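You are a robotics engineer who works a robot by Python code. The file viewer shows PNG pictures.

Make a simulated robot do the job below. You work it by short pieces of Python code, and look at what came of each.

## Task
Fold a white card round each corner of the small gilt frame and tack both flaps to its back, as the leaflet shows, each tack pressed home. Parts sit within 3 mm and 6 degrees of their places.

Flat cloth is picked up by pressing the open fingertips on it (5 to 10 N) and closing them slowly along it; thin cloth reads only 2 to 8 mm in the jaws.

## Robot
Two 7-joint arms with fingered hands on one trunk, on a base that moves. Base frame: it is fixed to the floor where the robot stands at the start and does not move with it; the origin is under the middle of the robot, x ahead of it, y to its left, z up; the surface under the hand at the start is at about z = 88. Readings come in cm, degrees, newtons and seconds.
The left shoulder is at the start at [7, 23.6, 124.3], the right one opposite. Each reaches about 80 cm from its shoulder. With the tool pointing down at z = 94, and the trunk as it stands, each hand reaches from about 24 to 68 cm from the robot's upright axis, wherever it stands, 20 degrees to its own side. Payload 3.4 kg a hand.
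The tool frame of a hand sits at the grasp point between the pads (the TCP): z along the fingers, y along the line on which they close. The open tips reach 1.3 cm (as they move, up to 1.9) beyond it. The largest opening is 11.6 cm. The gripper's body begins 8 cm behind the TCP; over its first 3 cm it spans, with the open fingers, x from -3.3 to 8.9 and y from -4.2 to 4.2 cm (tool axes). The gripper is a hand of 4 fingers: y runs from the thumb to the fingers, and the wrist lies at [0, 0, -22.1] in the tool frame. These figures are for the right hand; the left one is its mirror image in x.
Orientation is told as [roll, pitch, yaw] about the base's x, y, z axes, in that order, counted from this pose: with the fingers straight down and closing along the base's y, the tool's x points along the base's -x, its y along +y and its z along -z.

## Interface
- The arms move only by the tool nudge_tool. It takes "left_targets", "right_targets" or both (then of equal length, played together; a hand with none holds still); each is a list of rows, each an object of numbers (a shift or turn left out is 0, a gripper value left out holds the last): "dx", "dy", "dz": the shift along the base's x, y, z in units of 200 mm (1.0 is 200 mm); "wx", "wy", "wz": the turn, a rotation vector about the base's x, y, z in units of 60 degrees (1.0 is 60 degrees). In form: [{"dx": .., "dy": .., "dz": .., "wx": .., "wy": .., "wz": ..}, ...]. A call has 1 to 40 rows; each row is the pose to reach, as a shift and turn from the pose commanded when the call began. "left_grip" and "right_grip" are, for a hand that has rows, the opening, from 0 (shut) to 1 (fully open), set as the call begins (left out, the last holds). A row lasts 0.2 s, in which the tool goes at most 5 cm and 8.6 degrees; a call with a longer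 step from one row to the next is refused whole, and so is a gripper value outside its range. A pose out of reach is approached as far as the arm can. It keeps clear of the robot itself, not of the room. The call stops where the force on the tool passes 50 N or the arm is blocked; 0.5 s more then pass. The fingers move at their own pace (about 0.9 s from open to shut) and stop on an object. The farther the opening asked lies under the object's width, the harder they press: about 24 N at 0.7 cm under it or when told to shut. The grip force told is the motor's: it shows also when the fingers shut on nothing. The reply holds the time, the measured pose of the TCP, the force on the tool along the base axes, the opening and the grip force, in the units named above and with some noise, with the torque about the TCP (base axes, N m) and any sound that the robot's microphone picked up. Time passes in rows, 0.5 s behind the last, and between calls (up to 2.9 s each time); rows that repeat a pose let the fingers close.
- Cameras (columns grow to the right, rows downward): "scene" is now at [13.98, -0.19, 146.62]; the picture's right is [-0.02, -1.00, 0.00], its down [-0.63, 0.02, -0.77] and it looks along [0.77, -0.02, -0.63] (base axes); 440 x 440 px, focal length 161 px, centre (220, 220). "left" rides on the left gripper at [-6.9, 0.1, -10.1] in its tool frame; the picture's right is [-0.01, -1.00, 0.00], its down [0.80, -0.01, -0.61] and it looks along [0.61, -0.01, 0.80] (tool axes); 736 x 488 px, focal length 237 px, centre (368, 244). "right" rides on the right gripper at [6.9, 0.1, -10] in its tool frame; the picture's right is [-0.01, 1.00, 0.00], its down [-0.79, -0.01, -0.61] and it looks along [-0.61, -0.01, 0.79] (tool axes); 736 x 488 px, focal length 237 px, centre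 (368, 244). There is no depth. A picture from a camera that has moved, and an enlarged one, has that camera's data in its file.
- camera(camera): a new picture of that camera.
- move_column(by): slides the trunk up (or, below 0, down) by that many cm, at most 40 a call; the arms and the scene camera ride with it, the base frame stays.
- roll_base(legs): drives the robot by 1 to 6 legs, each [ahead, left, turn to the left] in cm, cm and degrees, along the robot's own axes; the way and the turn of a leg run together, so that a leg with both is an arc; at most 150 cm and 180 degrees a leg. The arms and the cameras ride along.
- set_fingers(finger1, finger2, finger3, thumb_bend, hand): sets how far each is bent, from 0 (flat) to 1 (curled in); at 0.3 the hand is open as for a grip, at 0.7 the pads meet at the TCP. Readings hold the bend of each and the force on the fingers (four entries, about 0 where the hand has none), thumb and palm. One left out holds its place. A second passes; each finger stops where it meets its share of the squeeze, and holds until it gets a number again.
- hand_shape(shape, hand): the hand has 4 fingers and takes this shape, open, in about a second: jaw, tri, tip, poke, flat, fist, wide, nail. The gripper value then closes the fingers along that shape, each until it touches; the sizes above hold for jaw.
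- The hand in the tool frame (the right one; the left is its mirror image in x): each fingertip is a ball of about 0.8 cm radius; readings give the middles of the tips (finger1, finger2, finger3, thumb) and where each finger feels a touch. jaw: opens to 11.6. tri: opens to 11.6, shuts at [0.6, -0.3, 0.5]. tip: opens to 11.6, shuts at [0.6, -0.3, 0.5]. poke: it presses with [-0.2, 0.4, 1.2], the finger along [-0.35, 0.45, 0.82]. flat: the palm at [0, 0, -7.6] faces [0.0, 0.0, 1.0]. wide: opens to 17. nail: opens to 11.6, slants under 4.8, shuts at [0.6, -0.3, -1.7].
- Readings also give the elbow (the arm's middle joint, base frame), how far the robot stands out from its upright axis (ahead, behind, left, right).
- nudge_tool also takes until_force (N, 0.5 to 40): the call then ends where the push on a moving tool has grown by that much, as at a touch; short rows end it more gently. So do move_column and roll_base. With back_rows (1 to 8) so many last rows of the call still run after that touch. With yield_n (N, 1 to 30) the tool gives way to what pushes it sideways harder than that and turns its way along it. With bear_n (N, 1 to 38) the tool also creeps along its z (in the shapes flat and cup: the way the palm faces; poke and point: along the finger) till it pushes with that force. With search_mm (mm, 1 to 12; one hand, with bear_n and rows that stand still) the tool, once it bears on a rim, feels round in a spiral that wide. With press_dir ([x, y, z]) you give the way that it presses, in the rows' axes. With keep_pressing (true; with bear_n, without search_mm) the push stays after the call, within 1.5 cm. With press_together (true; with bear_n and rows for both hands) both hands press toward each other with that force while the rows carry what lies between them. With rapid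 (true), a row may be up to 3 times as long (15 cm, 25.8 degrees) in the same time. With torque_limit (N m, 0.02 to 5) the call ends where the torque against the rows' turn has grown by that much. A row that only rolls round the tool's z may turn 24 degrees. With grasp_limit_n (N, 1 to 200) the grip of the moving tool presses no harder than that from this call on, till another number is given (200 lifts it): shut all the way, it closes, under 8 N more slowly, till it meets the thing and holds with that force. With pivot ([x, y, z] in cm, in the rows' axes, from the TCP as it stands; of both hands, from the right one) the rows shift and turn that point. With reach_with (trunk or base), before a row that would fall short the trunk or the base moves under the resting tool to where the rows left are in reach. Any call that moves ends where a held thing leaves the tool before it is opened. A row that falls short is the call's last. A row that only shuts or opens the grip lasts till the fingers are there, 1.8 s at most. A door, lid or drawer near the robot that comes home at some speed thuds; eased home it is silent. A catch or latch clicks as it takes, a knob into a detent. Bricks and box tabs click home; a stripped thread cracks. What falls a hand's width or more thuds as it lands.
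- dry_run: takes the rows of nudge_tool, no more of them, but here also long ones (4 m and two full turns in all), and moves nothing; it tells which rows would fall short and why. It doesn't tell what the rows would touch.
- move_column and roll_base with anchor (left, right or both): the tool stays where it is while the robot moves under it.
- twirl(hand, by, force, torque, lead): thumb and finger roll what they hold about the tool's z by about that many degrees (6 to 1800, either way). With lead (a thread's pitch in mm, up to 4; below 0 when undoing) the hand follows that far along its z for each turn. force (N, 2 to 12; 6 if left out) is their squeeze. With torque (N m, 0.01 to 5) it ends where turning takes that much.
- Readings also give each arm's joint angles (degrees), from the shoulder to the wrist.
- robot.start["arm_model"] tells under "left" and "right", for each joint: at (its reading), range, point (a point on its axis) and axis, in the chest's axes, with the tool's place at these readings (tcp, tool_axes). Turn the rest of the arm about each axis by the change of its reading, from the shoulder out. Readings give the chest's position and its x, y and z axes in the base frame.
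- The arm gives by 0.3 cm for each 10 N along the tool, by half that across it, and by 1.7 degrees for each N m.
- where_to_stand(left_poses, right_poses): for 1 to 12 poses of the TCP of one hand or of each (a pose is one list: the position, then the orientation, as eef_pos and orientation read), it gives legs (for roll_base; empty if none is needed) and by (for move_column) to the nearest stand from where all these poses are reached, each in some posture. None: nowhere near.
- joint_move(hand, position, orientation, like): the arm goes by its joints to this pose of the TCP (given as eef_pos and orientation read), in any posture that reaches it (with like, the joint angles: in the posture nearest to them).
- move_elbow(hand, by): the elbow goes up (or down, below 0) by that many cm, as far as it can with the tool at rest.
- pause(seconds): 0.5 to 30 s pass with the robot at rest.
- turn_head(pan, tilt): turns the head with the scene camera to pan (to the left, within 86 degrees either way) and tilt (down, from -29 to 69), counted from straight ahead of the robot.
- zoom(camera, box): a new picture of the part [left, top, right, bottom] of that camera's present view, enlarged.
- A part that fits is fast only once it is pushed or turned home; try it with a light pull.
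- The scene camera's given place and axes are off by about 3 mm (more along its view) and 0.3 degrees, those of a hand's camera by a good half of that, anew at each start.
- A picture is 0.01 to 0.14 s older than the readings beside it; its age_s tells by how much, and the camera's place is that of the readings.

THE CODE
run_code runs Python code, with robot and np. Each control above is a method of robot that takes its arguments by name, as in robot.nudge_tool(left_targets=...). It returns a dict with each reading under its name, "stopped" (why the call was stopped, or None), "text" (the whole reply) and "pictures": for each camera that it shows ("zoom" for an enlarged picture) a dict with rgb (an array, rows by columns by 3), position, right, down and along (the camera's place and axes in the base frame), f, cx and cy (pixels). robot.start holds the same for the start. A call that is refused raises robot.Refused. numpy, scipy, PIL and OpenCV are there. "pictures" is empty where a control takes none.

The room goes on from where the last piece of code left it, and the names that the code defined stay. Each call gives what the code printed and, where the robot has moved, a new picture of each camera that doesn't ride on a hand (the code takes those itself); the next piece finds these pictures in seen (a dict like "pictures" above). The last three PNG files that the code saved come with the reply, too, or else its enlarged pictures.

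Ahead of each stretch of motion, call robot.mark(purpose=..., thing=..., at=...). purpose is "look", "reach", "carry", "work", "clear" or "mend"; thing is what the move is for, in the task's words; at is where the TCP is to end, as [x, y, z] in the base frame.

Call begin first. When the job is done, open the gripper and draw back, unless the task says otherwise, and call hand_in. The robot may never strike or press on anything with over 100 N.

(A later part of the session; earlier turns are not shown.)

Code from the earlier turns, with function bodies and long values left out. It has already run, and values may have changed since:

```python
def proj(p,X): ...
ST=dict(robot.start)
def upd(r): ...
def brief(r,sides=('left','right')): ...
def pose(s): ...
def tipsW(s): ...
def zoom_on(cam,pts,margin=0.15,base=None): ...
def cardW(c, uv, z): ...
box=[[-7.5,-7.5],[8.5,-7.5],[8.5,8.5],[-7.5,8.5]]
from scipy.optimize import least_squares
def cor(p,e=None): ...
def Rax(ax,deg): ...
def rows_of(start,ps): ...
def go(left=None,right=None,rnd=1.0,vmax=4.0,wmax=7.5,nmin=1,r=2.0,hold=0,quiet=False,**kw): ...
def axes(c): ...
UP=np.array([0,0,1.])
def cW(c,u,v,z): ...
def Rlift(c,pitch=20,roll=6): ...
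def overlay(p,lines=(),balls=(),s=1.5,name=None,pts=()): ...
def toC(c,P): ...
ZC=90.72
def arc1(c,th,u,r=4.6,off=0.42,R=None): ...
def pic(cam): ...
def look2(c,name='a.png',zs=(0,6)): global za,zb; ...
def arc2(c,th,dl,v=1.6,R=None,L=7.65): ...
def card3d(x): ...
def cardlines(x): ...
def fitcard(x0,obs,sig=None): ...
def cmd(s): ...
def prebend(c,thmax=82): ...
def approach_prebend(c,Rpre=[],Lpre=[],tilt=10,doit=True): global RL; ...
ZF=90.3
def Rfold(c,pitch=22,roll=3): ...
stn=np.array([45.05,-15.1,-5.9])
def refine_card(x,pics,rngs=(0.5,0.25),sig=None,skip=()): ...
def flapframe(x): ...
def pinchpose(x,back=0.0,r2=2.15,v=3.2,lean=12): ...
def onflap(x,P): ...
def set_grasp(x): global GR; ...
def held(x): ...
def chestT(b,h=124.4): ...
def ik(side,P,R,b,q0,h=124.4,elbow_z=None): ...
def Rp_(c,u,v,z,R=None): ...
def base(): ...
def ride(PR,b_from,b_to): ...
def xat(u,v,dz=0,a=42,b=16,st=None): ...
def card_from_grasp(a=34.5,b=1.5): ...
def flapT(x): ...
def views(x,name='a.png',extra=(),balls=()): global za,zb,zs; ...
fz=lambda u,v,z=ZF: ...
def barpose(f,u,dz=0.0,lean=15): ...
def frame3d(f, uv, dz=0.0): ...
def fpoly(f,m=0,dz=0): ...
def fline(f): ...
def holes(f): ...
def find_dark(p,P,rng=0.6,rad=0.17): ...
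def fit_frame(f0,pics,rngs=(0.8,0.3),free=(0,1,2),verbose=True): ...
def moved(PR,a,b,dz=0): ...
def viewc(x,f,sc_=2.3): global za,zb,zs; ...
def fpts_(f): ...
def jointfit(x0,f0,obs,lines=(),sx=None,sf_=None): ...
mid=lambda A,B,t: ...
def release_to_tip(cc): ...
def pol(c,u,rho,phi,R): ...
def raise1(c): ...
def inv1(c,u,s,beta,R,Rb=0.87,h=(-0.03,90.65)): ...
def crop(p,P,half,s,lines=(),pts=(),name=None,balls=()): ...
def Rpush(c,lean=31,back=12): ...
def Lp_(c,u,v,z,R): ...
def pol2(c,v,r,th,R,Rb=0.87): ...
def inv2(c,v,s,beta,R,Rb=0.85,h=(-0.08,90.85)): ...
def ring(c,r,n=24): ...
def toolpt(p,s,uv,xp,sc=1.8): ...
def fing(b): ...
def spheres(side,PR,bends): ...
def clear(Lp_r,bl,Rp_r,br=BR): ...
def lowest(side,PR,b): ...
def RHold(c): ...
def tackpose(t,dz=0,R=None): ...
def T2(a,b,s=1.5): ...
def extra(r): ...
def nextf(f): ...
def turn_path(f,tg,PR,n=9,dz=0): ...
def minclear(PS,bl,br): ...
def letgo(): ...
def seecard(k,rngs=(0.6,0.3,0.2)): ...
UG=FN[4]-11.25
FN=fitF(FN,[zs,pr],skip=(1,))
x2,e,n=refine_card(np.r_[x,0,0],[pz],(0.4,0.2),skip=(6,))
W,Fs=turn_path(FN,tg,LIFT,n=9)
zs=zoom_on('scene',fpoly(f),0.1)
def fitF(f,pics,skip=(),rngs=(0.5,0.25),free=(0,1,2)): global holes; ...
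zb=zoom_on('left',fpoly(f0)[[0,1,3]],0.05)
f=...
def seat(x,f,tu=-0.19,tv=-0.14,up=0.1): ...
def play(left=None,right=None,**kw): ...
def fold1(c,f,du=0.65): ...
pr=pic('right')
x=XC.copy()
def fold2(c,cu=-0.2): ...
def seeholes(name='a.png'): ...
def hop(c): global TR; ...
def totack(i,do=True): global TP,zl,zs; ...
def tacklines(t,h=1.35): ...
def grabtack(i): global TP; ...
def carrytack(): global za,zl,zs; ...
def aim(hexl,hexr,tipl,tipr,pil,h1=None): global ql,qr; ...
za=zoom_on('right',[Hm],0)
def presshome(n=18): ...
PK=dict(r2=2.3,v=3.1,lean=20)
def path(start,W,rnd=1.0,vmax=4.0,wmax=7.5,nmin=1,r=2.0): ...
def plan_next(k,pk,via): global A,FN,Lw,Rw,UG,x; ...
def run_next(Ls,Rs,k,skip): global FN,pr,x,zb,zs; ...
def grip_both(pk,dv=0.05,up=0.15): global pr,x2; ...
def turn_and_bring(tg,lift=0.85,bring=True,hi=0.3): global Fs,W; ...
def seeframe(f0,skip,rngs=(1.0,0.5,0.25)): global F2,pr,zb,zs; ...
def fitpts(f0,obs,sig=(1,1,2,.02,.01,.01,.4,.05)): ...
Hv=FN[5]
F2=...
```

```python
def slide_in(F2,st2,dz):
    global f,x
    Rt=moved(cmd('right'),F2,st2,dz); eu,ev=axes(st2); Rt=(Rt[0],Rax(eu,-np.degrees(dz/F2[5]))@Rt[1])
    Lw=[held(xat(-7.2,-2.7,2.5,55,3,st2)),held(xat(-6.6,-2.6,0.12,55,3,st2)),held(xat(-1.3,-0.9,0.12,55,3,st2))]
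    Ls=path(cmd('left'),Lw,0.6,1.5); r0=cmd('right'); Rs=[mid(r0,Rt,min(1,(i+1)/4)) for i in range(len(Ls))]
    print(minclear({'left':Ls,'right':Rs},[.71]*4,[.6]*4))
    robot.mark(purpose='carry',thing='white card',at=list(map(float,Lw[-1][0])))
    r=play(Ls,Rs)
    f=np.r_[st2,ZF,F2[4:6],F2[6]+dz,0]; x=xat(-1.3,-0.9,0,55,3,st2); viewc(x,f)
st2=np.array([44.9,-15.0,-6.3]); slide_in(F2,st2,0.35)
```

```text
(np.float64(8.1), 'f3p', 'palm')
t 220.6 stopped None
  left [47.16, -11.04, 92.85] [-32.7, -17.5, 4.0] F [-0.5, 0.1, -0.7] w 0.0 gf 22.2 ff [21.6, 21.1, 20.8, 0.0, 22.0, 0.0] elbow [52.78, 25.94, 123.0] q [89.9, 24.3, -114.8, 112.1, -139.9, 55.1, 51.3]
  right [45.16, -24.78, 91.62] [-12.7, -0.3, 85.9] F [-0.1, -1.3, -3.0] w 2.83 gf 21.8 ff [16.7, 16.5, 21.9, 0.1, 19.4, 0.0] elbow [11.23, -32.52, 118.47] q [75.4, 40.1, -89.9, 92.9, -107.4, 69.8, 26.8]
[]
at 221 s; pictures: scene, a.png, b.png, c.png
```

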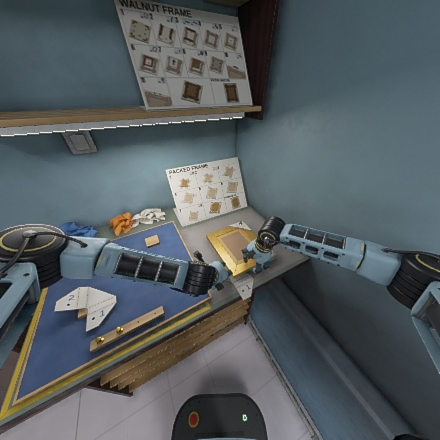

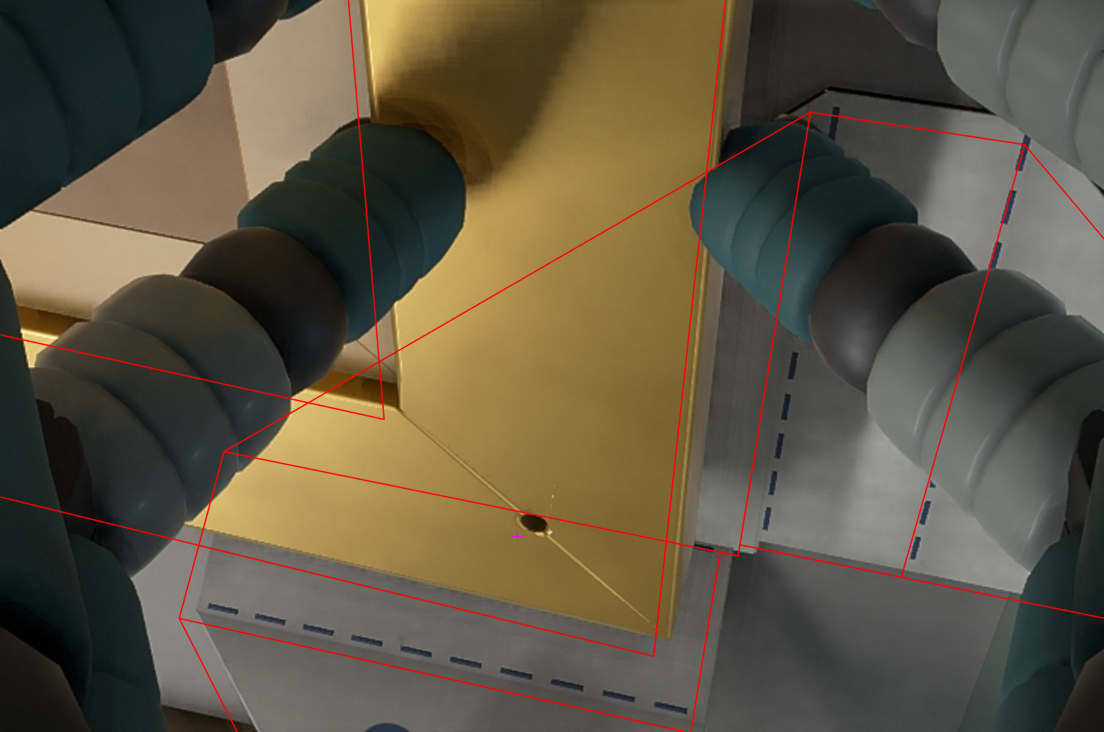

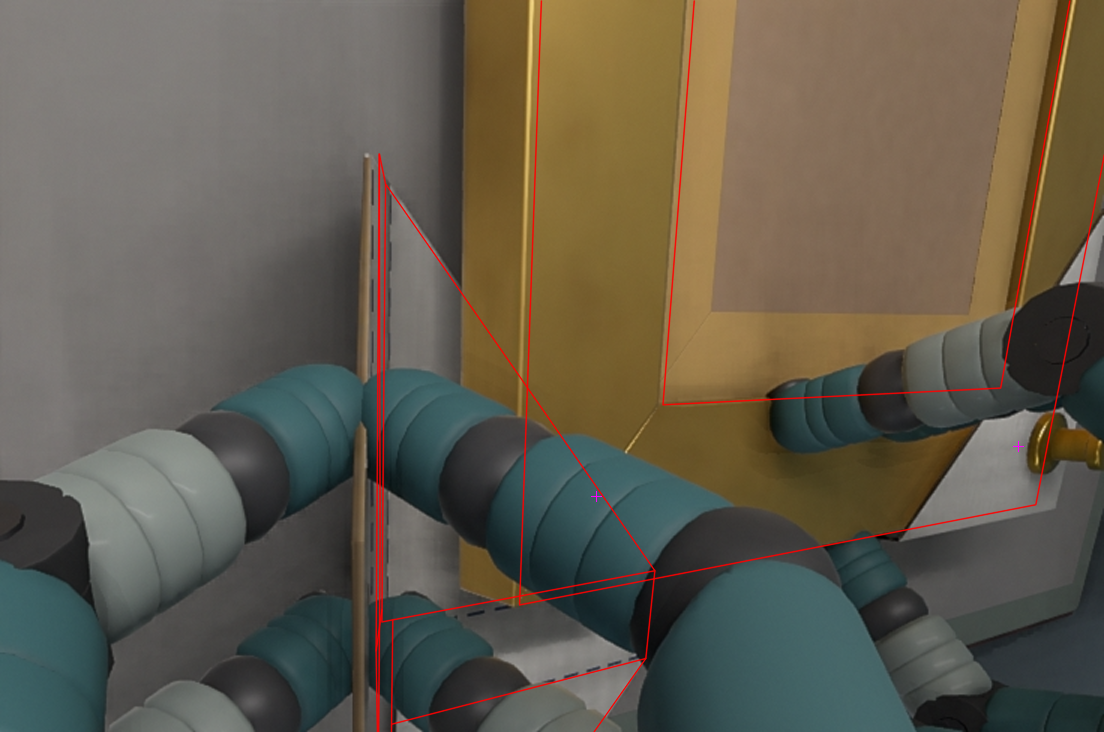

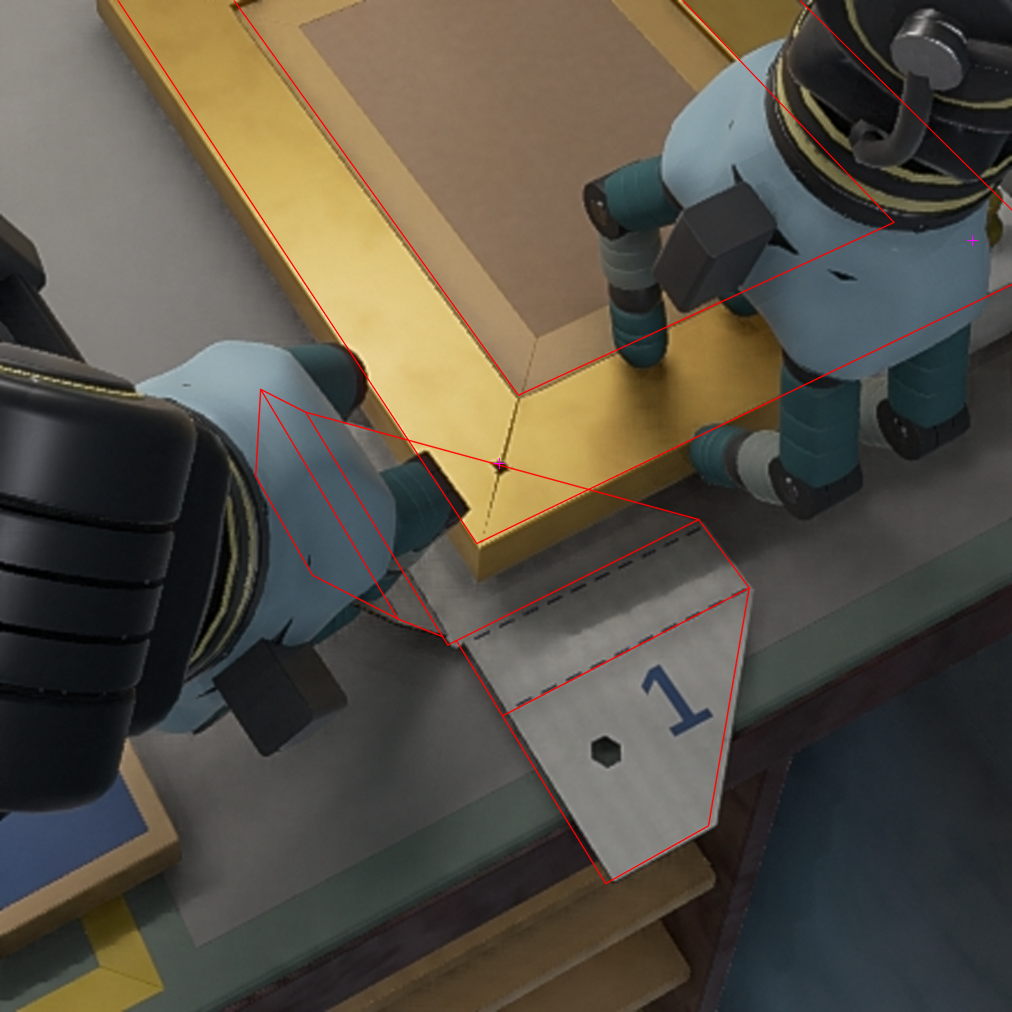

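```python
x,f=jointfit(xat(-1.2,-0.9,0,54,3,st2),np.r_[st2,ZF,FN[4:6],0.75,0],[(za,1.5,{'fh':(534,523),'fi':(400,409),'fc':(668,638),'O':(756,553),'U':(829,92),((0,0),(10,0)):[(733,0),(685,500)],((0,0),(0,10)):[(190,523),(560,611)],('r1','ti1'):[(762,541),(1005,591)],'wo2':(197,610)}),
 (zs,2.3,{'fh':(501,467),'fc':(479,545),'fi':(520,397),'O':(454,648),'U':(703,523),'wo1':(753,589),'to1':(716,826),'ti1':(613,881),'h1':(606,752),((0,0),(0,10)):[(112,0)]}),
 (zb,1.5,{'fi':(661,405),'fc':(516,606),'wo2':(367,155),'V':(389,181),((0,0),(0,10)):[(533,0),(521,380)],((0,0),(10,0)):[(640,583),(880,537)]})],sf_=[1,1,1.5,.03,.01,.01,.3,.05])
```

```text
card [ 44.01 -13.66  -6.23  88.29   0.66   0.54  50.36   3.  ] 
frame [ 44.82 -15.01  -5.88  90.29  21.05  26.05   0.74  -0.07] 
card in frame [-1.26 -0.94] yaw -0.36 worst 1.9 [ 0.09  0.08  0.12  0.    0.03  0.01 -0.08 -0.15 -0.16]
at 221 s; pictures: none, as the robot has not moved
```

```python
xc,fc=seat(x,f,-0.1,-0.06,0.0)
viewc(xc,fc)
```

```text
t 222.5 stopped None
  left [47.8, -12.27, 92.81] [-32.5, -17.4, 4.6] F [0.4, -0.8, -1.4] w 0.0 gf 22.2 ff [21.7, 21.1, 21.1, 0.0, 21.4, 0.1] elbow [52.7, 24.85, 123.29] q [90.7, 22.0, -114.9, 108.3, -137.6, 53.6, 50.5]
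  right [45.26, -24.55, 91.1] [-13.9, -0.2, 86.1] F [-0.9, -0.5, -0.2] w 2.83 gf 21.7 ff [17.3, 17.4, 22.2, 0.0, 18.4, 0.0] elbow [10.91, -32.62, 118.2] q [74.7, 40.6, -90.0, 93.6, -108.7, 68.3, 27.2]
[]
at 222 s; pictures: scene, a.png, b.png, c.png
```

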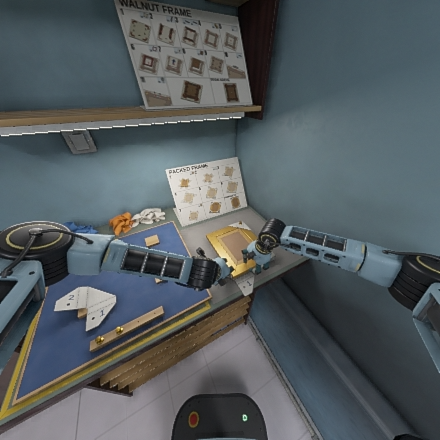

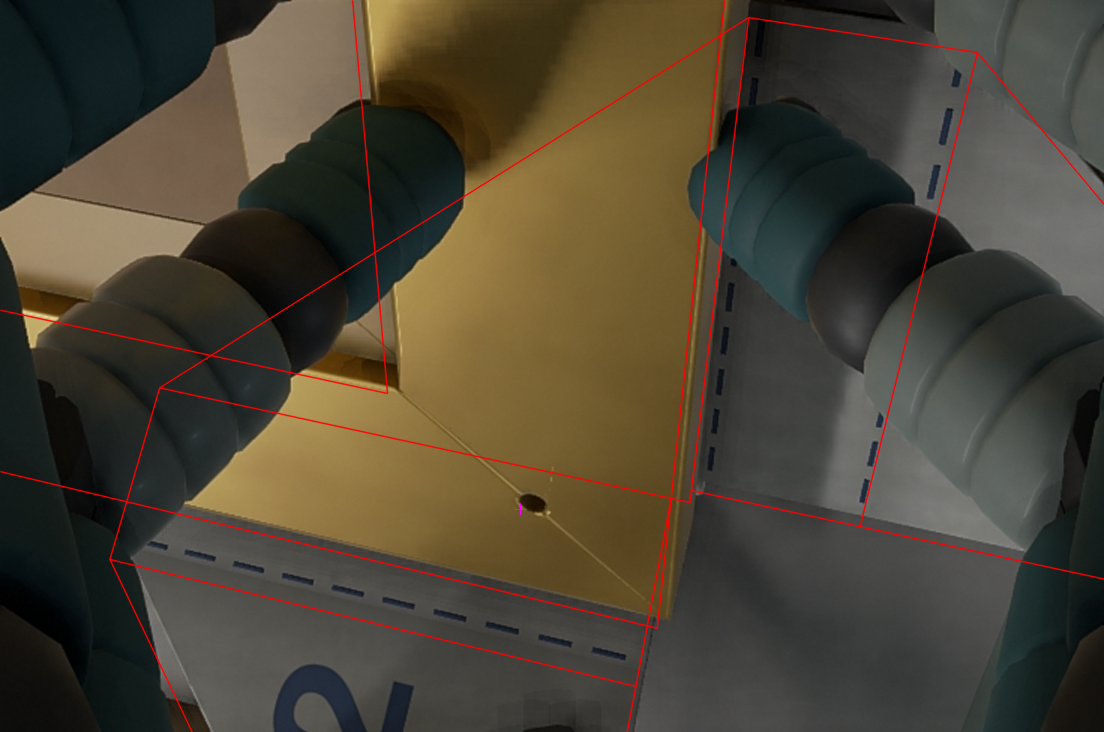

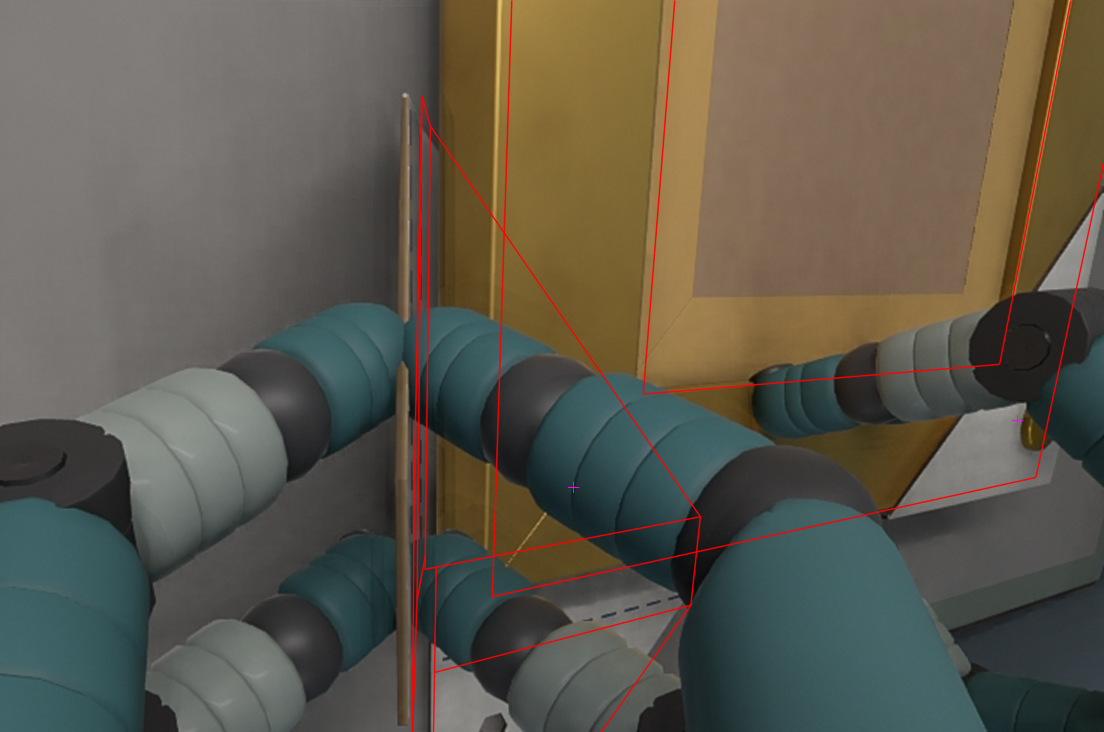

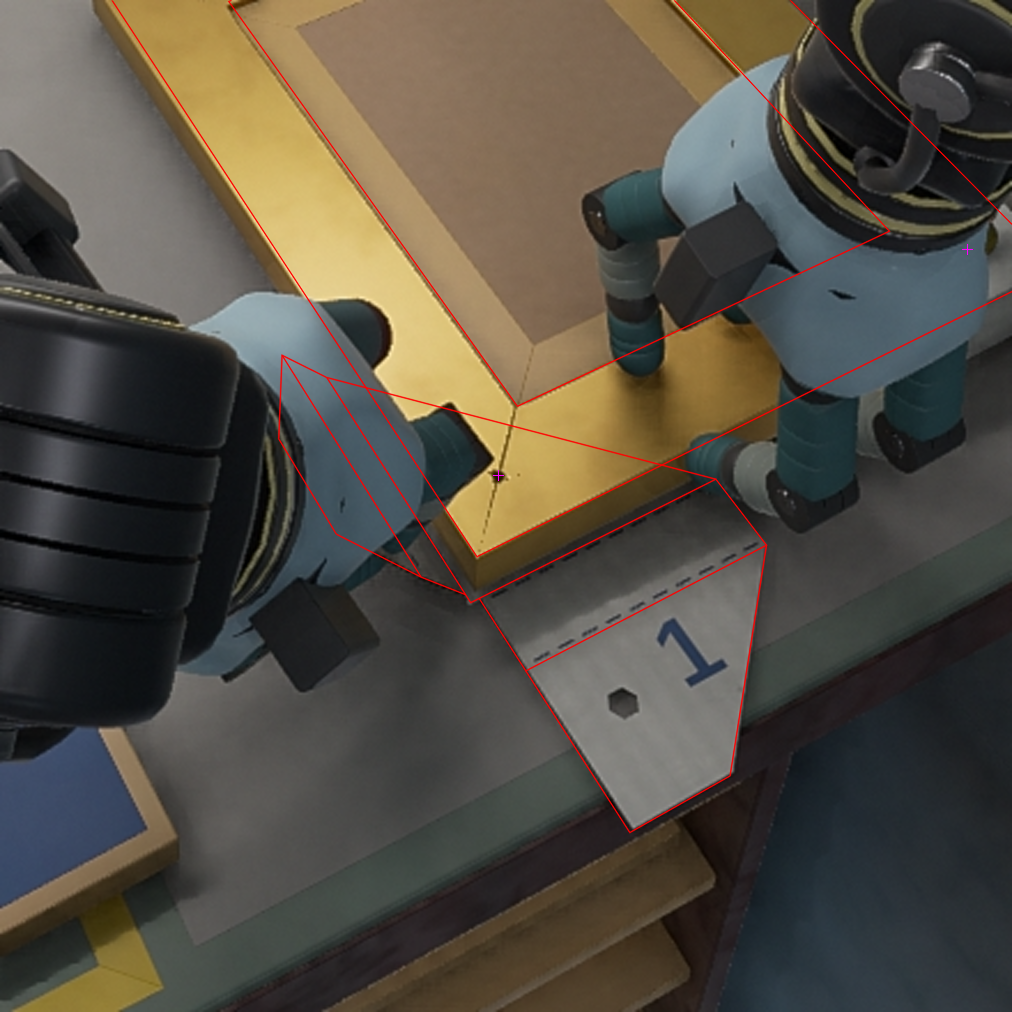

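```python
eu,ev=axes(xc); xc[:2]+=(ev*0.03+eu*0.03)[:2]; XC=xc.copy(); FC=fc.copy(); cc=XC[:3].copy(); RF0=Rfold(cc,24,-5); TR=np.array([1.9,6.9,0.35])
def raiseW(c,uend=4.75):
    R=Rfold(c,24,-5)
    W=[Rp_(c,2.4,-9.5,88.3,R),Rp_(c,2.4,-8.7,87.65,R),Rp_(c,2.4,-8.05,87.62,R)]
    return W+[pol(c,u,rho,phi,R) for u,rho,phi in ((2.4,7.85,2),(2.4,7.7,10),(2.4,7.55,19),(2.4,7.4,28),(2.4,7.2,37),(2.5,6.95,46),(2.9,6.55,55),(3.6,6.1,63),(4.25,5.7,70),(4.6,5.55,75))]
p0,R0r=cmd('right'); tg=Rp_(cc,2.4,-10.0,89.0,RF0)
P=path((p0,R0r),[(p0+[-0.6,0,3.5],R0r),(tg[0]+[0,0,5],mid((p0,R0r),tg,0.75)[1]),tg])
print(min(clear(pose('left'),[.71]*4,w,[.52]*4)[0] for w in P),min(clear(pose('left'),[.71]*4,w)[0] for w in raiseW(cc)))
S,ra,na=spheres('left',pose('left'),[.71]*4); Q=toC(cc,S); near=np.hypot(Q[:,1],Q[:,2]-88.2)-ra<7.6; print('left u max near flap 1',(Q[near,0]+ra[near]).max())
release_to_tip(cc)
print(toC(cc,tipsW('right')),ST['left_wrist_force'])
viewc(XC,FC)
```

```text
7.14 4.43
left u max near flap 1 -0.25701280071149746
t 227.1 stopped None
  right [35.31, -23.22, 90.45] [-5.2, -24.0, -5.6] F [-0.8, 0.0, -1.0] w 4.83 gf 0.1 ff [0.0, 0.0, 0.1, 0.0, 0.1, 0.0] elbow [0.01, -34.12, 116.82] q [61.6, 62.1, -86.4, 126.1, -134.6, 66.1, 136.0]
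   miss right [ 0.06  0.03 -0.19] 0.27
    ["right joints allow a turn about the tool's z of: [40.0, -330.0]"]
[[1.86, 5.37, 0.57], [-1.86, 0.96, 0.43], [-1.87, -1.03, 0.42], [1.89, 2.44, -2.24]] [0.0, 0.0, 0.1, 0.1, 0.0, 0.0]
[[  3.92  -9.89  88.72]
 [  8.29  -6.69  90.73]
 [ 10.27  -6.75  90.9 ]
 [  6.59 -11.16  91.51]] [0.2, 0.0, -1.1]
at 229 s; pictures: scene, a.png, b.png, c.png
```

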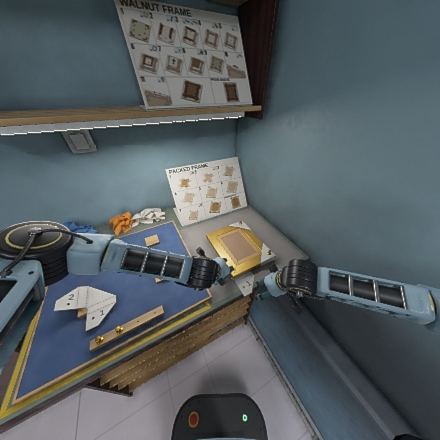

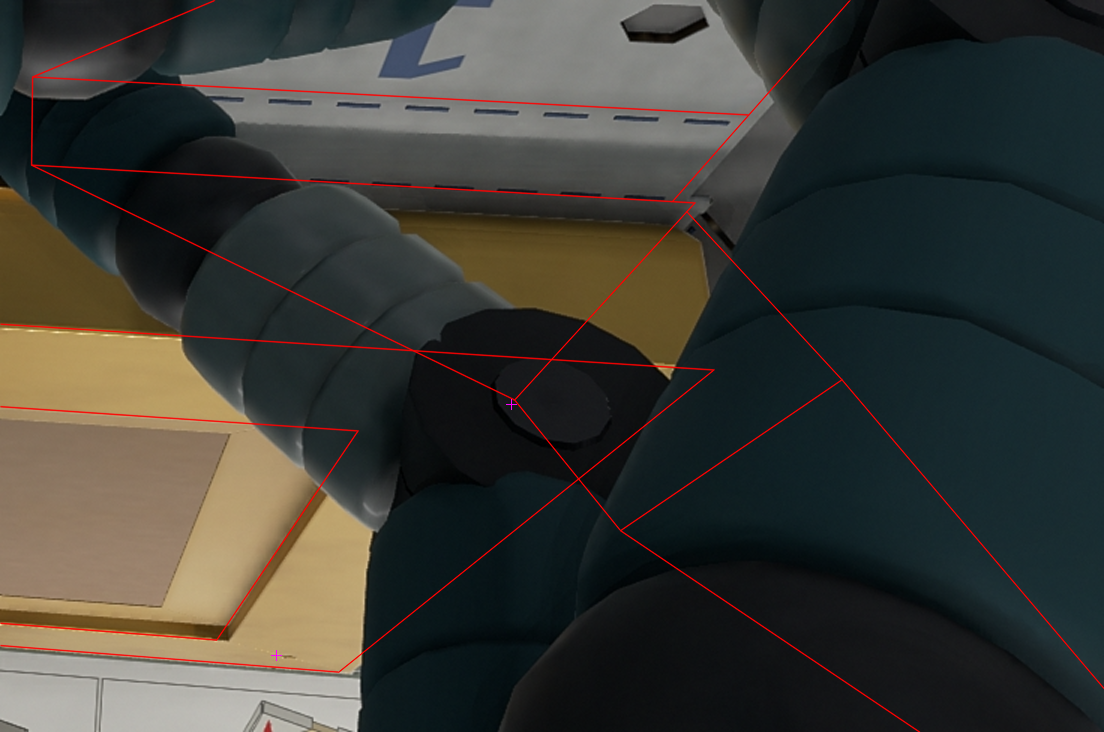

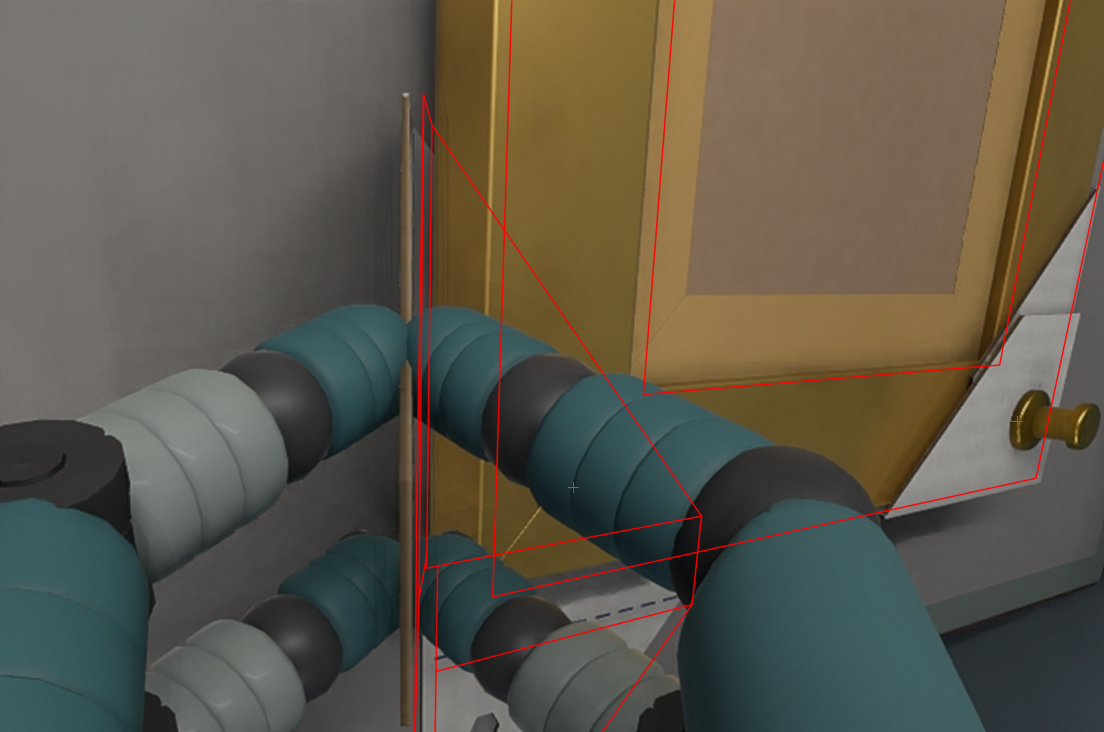

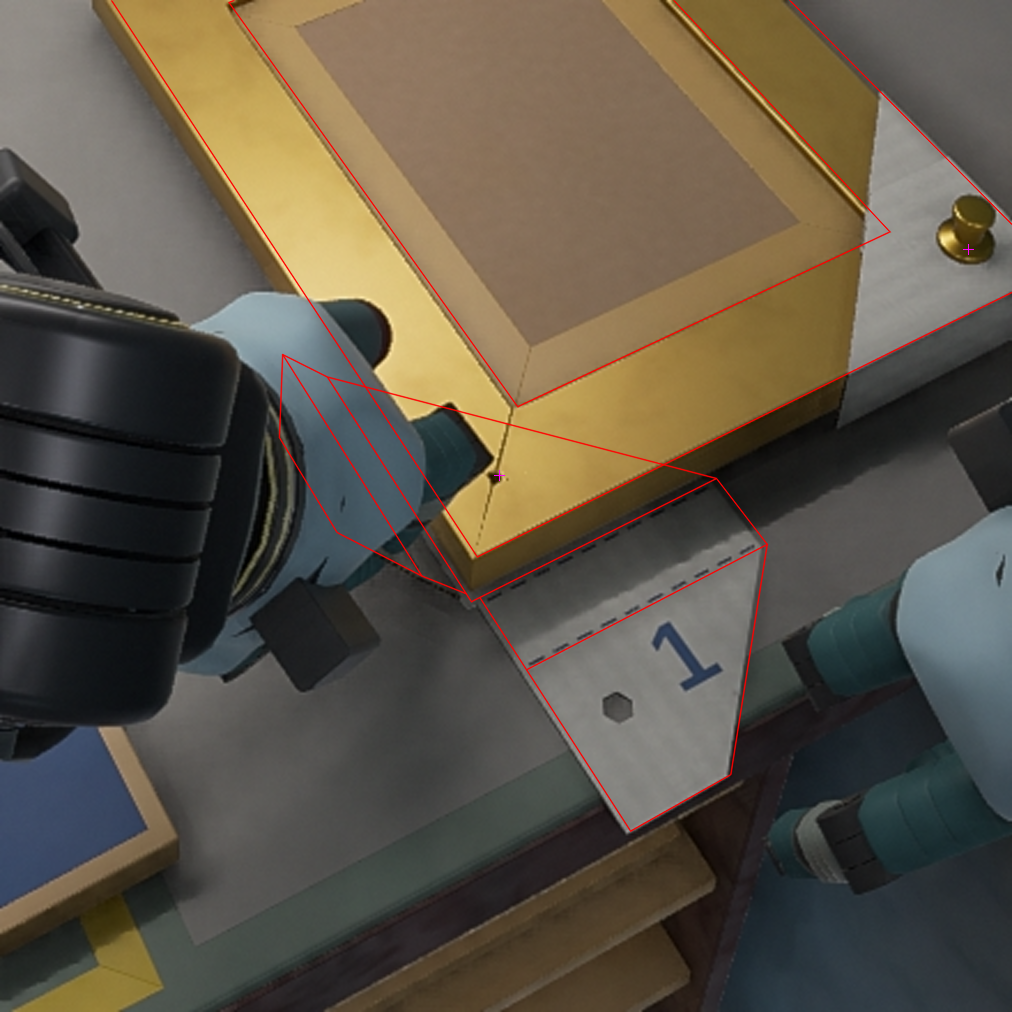

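```python
eu,ev=axes(cc); XC[:2]+=(-0.16*eu-0.02*ev)[:2]; FC[:2]+=(-0.09*eu)[:2]; cc=XC[:3].copy(); TR=np.array([1.9,6.7,0.44])
W=raiseW(cc)
robot.mark(purpose='work',thing='flap 1 of the white card',at=list(map(float,W[-1][0])))
r=play(right=W); print(r['right_fingertips'][0],toC(FC,tipsW('right')[0]),toC(FC,W[-1][0]+W[-1][1]@TR))
XC[4]=84; viewc(XC,FC)
```

```text
t 231.8 stopped None
  right [43.53, -26.0, 95.09] [-5.2, -24.0, -5.5] F [-1.1, 0.0, -0.1] w 3.47 gf 0.2 ff [0.7, 0.0, 0.0, 0.0, 0.0, 0.0] elbow [6.22, -33.92, 117.16] q [69.1, 50.0, -81.2, 109.3, -123.1, 70.2, 126.4]
[]
[1.91, 6.8, 0.35] [ 4.42 -1.55 93.43] [ 4.46 -1.49 93.56]
at 232 s; pictures: scene, a.png, b.png, c.png
```

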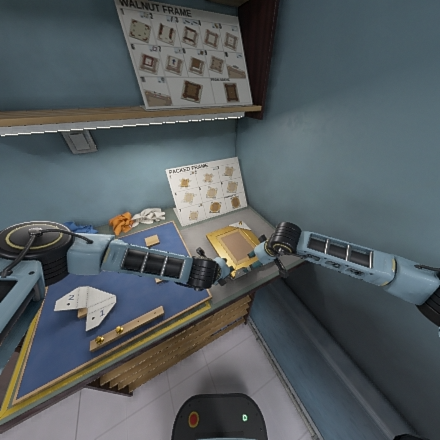

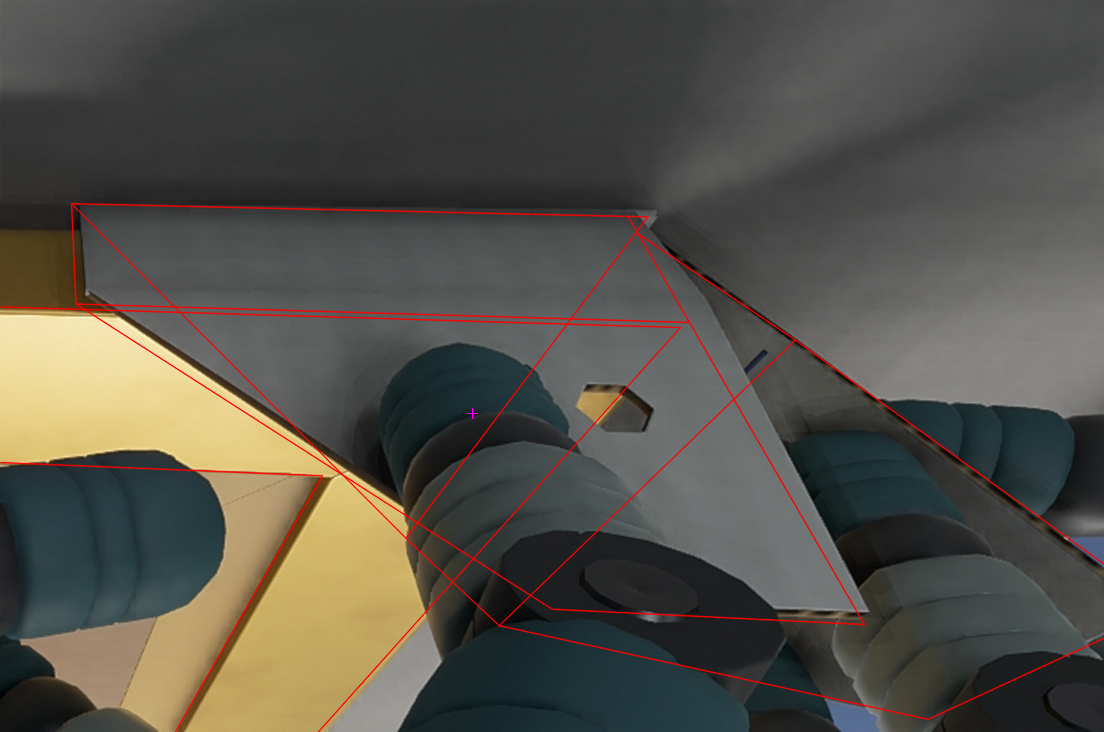

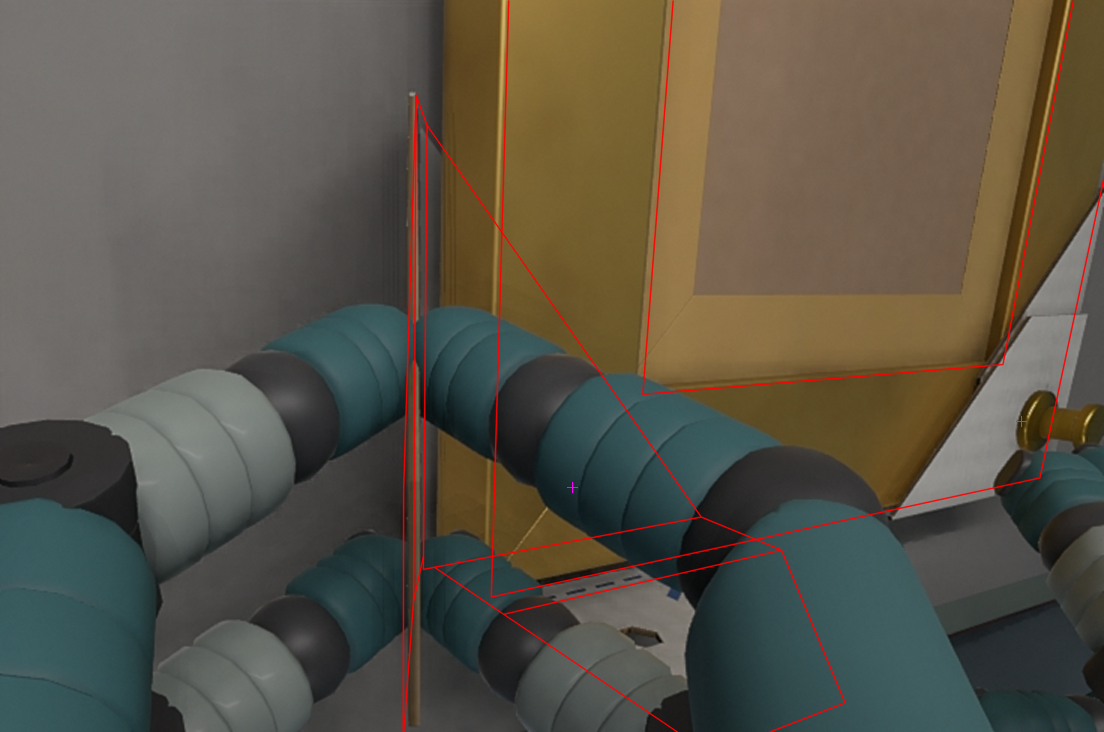

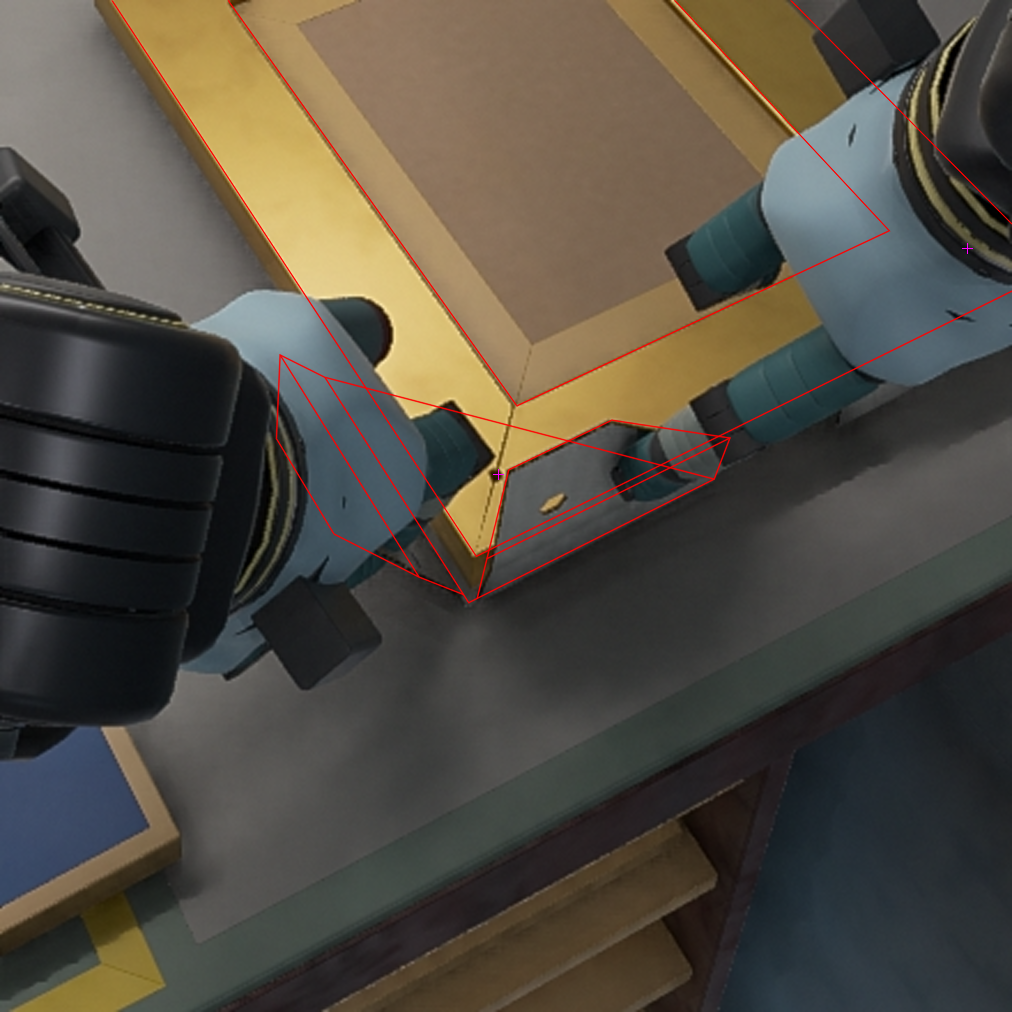

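```python
def over1(f):
    global TR
    TR=np.array(ST['right_fingertips'][0]); c=f[:3]
    W=[inv1(c,4.6+1.55*t,2.98-1.4*t,90*t,Rfold(c,24+2*t,-5+13*t),Rb=0.85,h=(-0.08+0.08*t,90.63)) for t in (0.0,0.12,0.25,0.38,0.51,0.64,0.77,0.89,1.0)]
    W.append((W[-1][0]-UP*0.5,W[-1][1]))
    robot.mark(purpose='work',thing='flap 1 of the white card',at=list(map(float,W[-1][0])))
    r=play(right=W); print(r['right_fingertips'][0],toC(c,tipsW('right')),r['left_wrist_force'])
over1(FC); cc=FC[:3].copy()
XC[4:6]=91,89; viewc(XC,FC)
H=cW(cc,1.9,1.9,90.6); crop(zoom_on('scene',[H],0),H,450,6,name='c.png',pts=holes(FC));
```

```text
t 234.6 stopped None
  right [47.05, -28.11, 91.28] [8.4, -26.3, -6.0] F [-0.2, -0.1, 6.2] w 3.58 gf 2.8 ff [5.6, 0.0, 0.0, 0.1, 0.0, 0.0] elbow [6.54, -33.36, 115.32] q [63.6, 47.2, -77.3, 91.2, -106.8, 55.7, 104.2]
[]
[1.88, 6.88, 0.26] [[ 6.04  1.56 91.12]
 [11.88  5.36 91.85]
 [13.86  5.49 91.6 ]
 [10.8   0.73 92.75]] [-0.5, -0.9, -1.6]
at 235 s; pictures: scene, a.png, b.png, c.png
```

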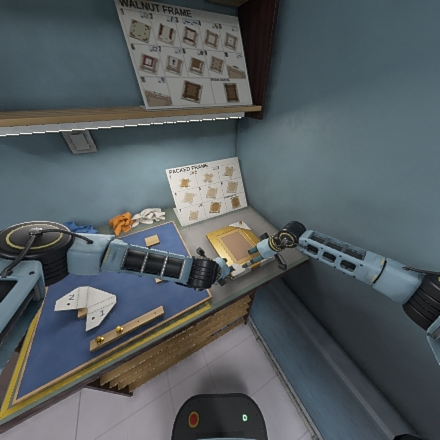

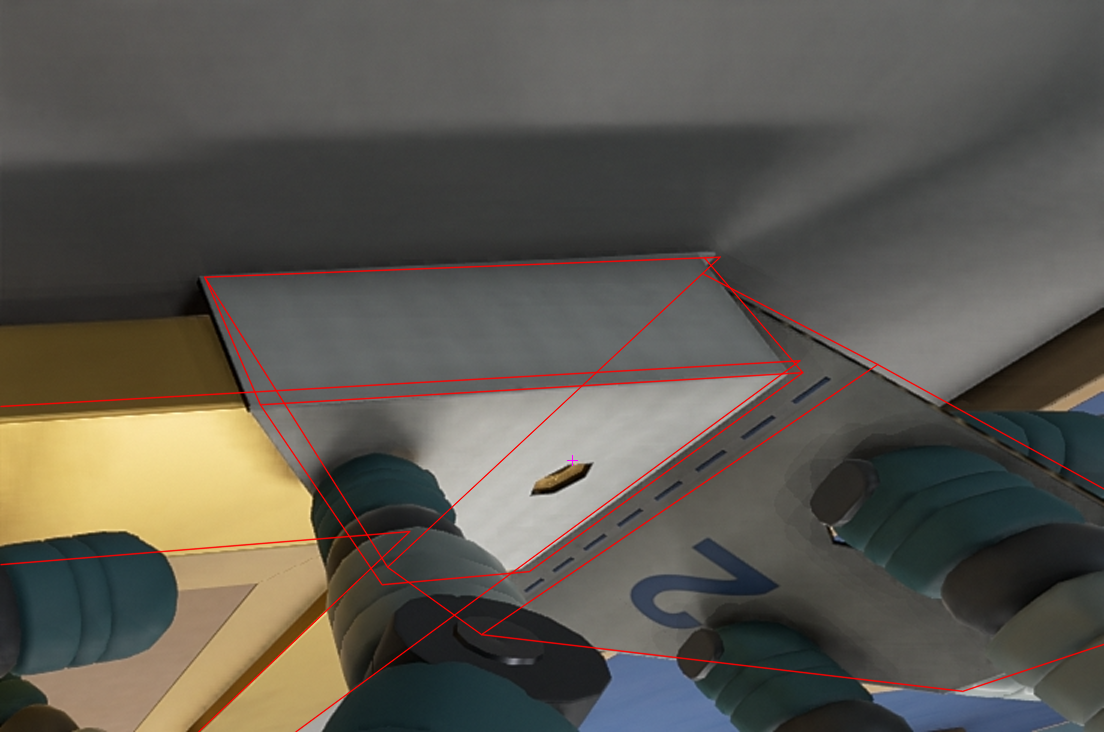

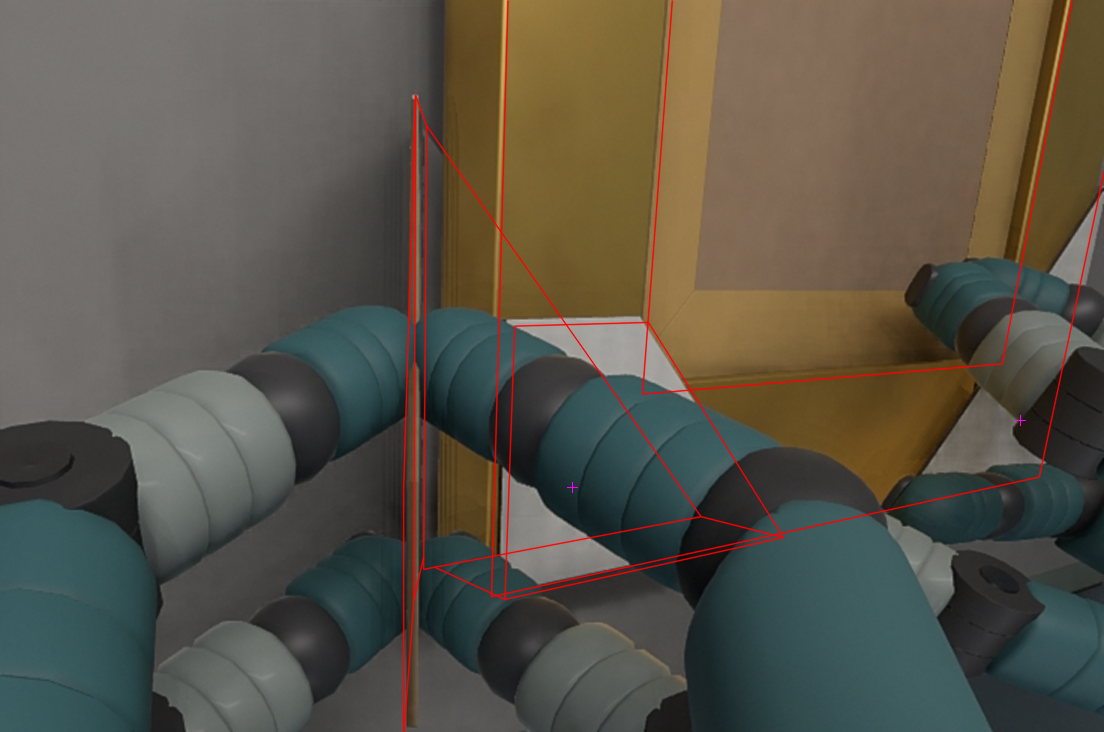

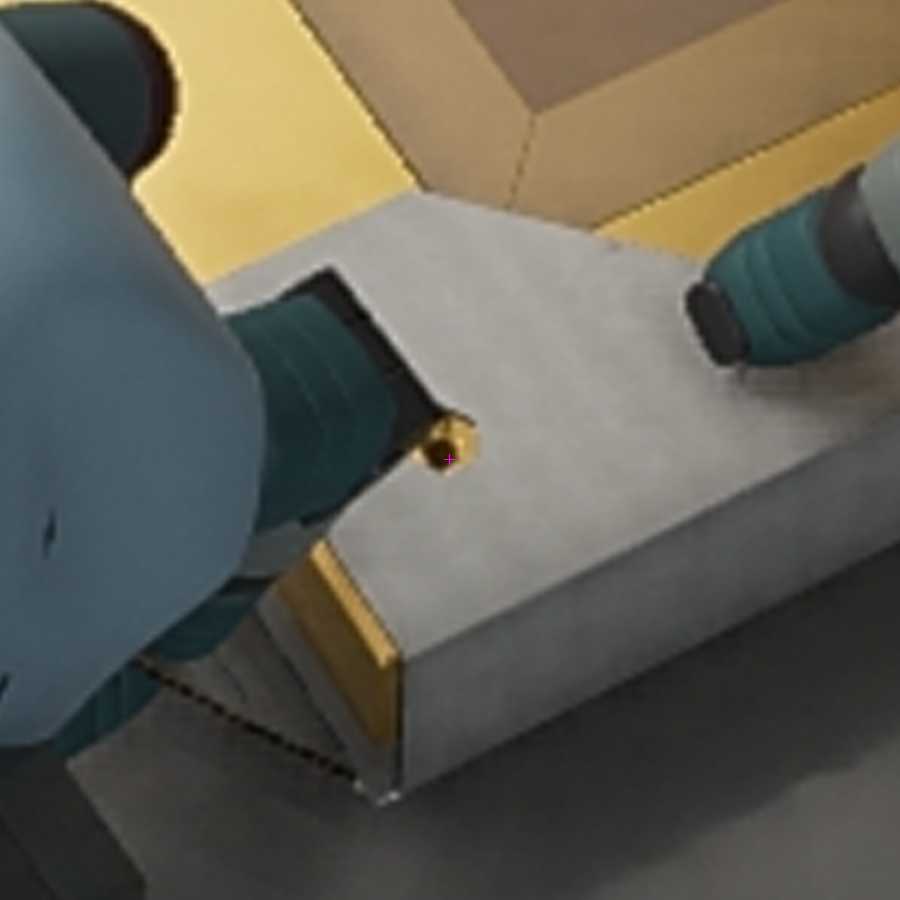

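```python
FC[:2]+=(-0.05*eu+0.07*ev)[:2]; cc=FC[:3].copy()
print(clear(inv2(cc,4.6,1.85,90,Rpush(cc)),[.61]*4,pose('right'),ST['right_bend'])); TL=np.array([1.9,2.1,0.45])
fold2(cc,-0.05)
XC=np.r_[FC[:3],88.24,90,90,90,90]; viewc(XC,FC); seeholes('b.png')
```

```text
(np.float64(2.17), 'f3d', 'f2p')
t 238.3 stopped None
  left [50.8, -18.43, 93.22] [-31.7, -10.0, 0.6] F [0.7, 2.6, 5.1] w 2.61 gf 0.0 ff [0.0, 6.8, 0.0, 0.0, 0.0, 0.0] elbow [51.51, 21.37, 123.16] q [90.7, 14.2, -112.6, 86.4, -112.7, 41.0, 26.8]
[]
[[-1.95, 2.11, 0.46], [1.86, 1.99, 0.38], [1.93, -2.09, 0.35], [-1.78, -2.12, 0.48]] [[ 1.14  8.22 92.08]
 [ 1.63  4.48 91.55]
 [ 5.11  4.42 93.67]
 [ 4.79  8.08 94.22]] [ 6.07  1.47 91.13] [0.2, 0.0, 4.1]
at 238 s; pictures: scene, a.png, c.png, b.png
```

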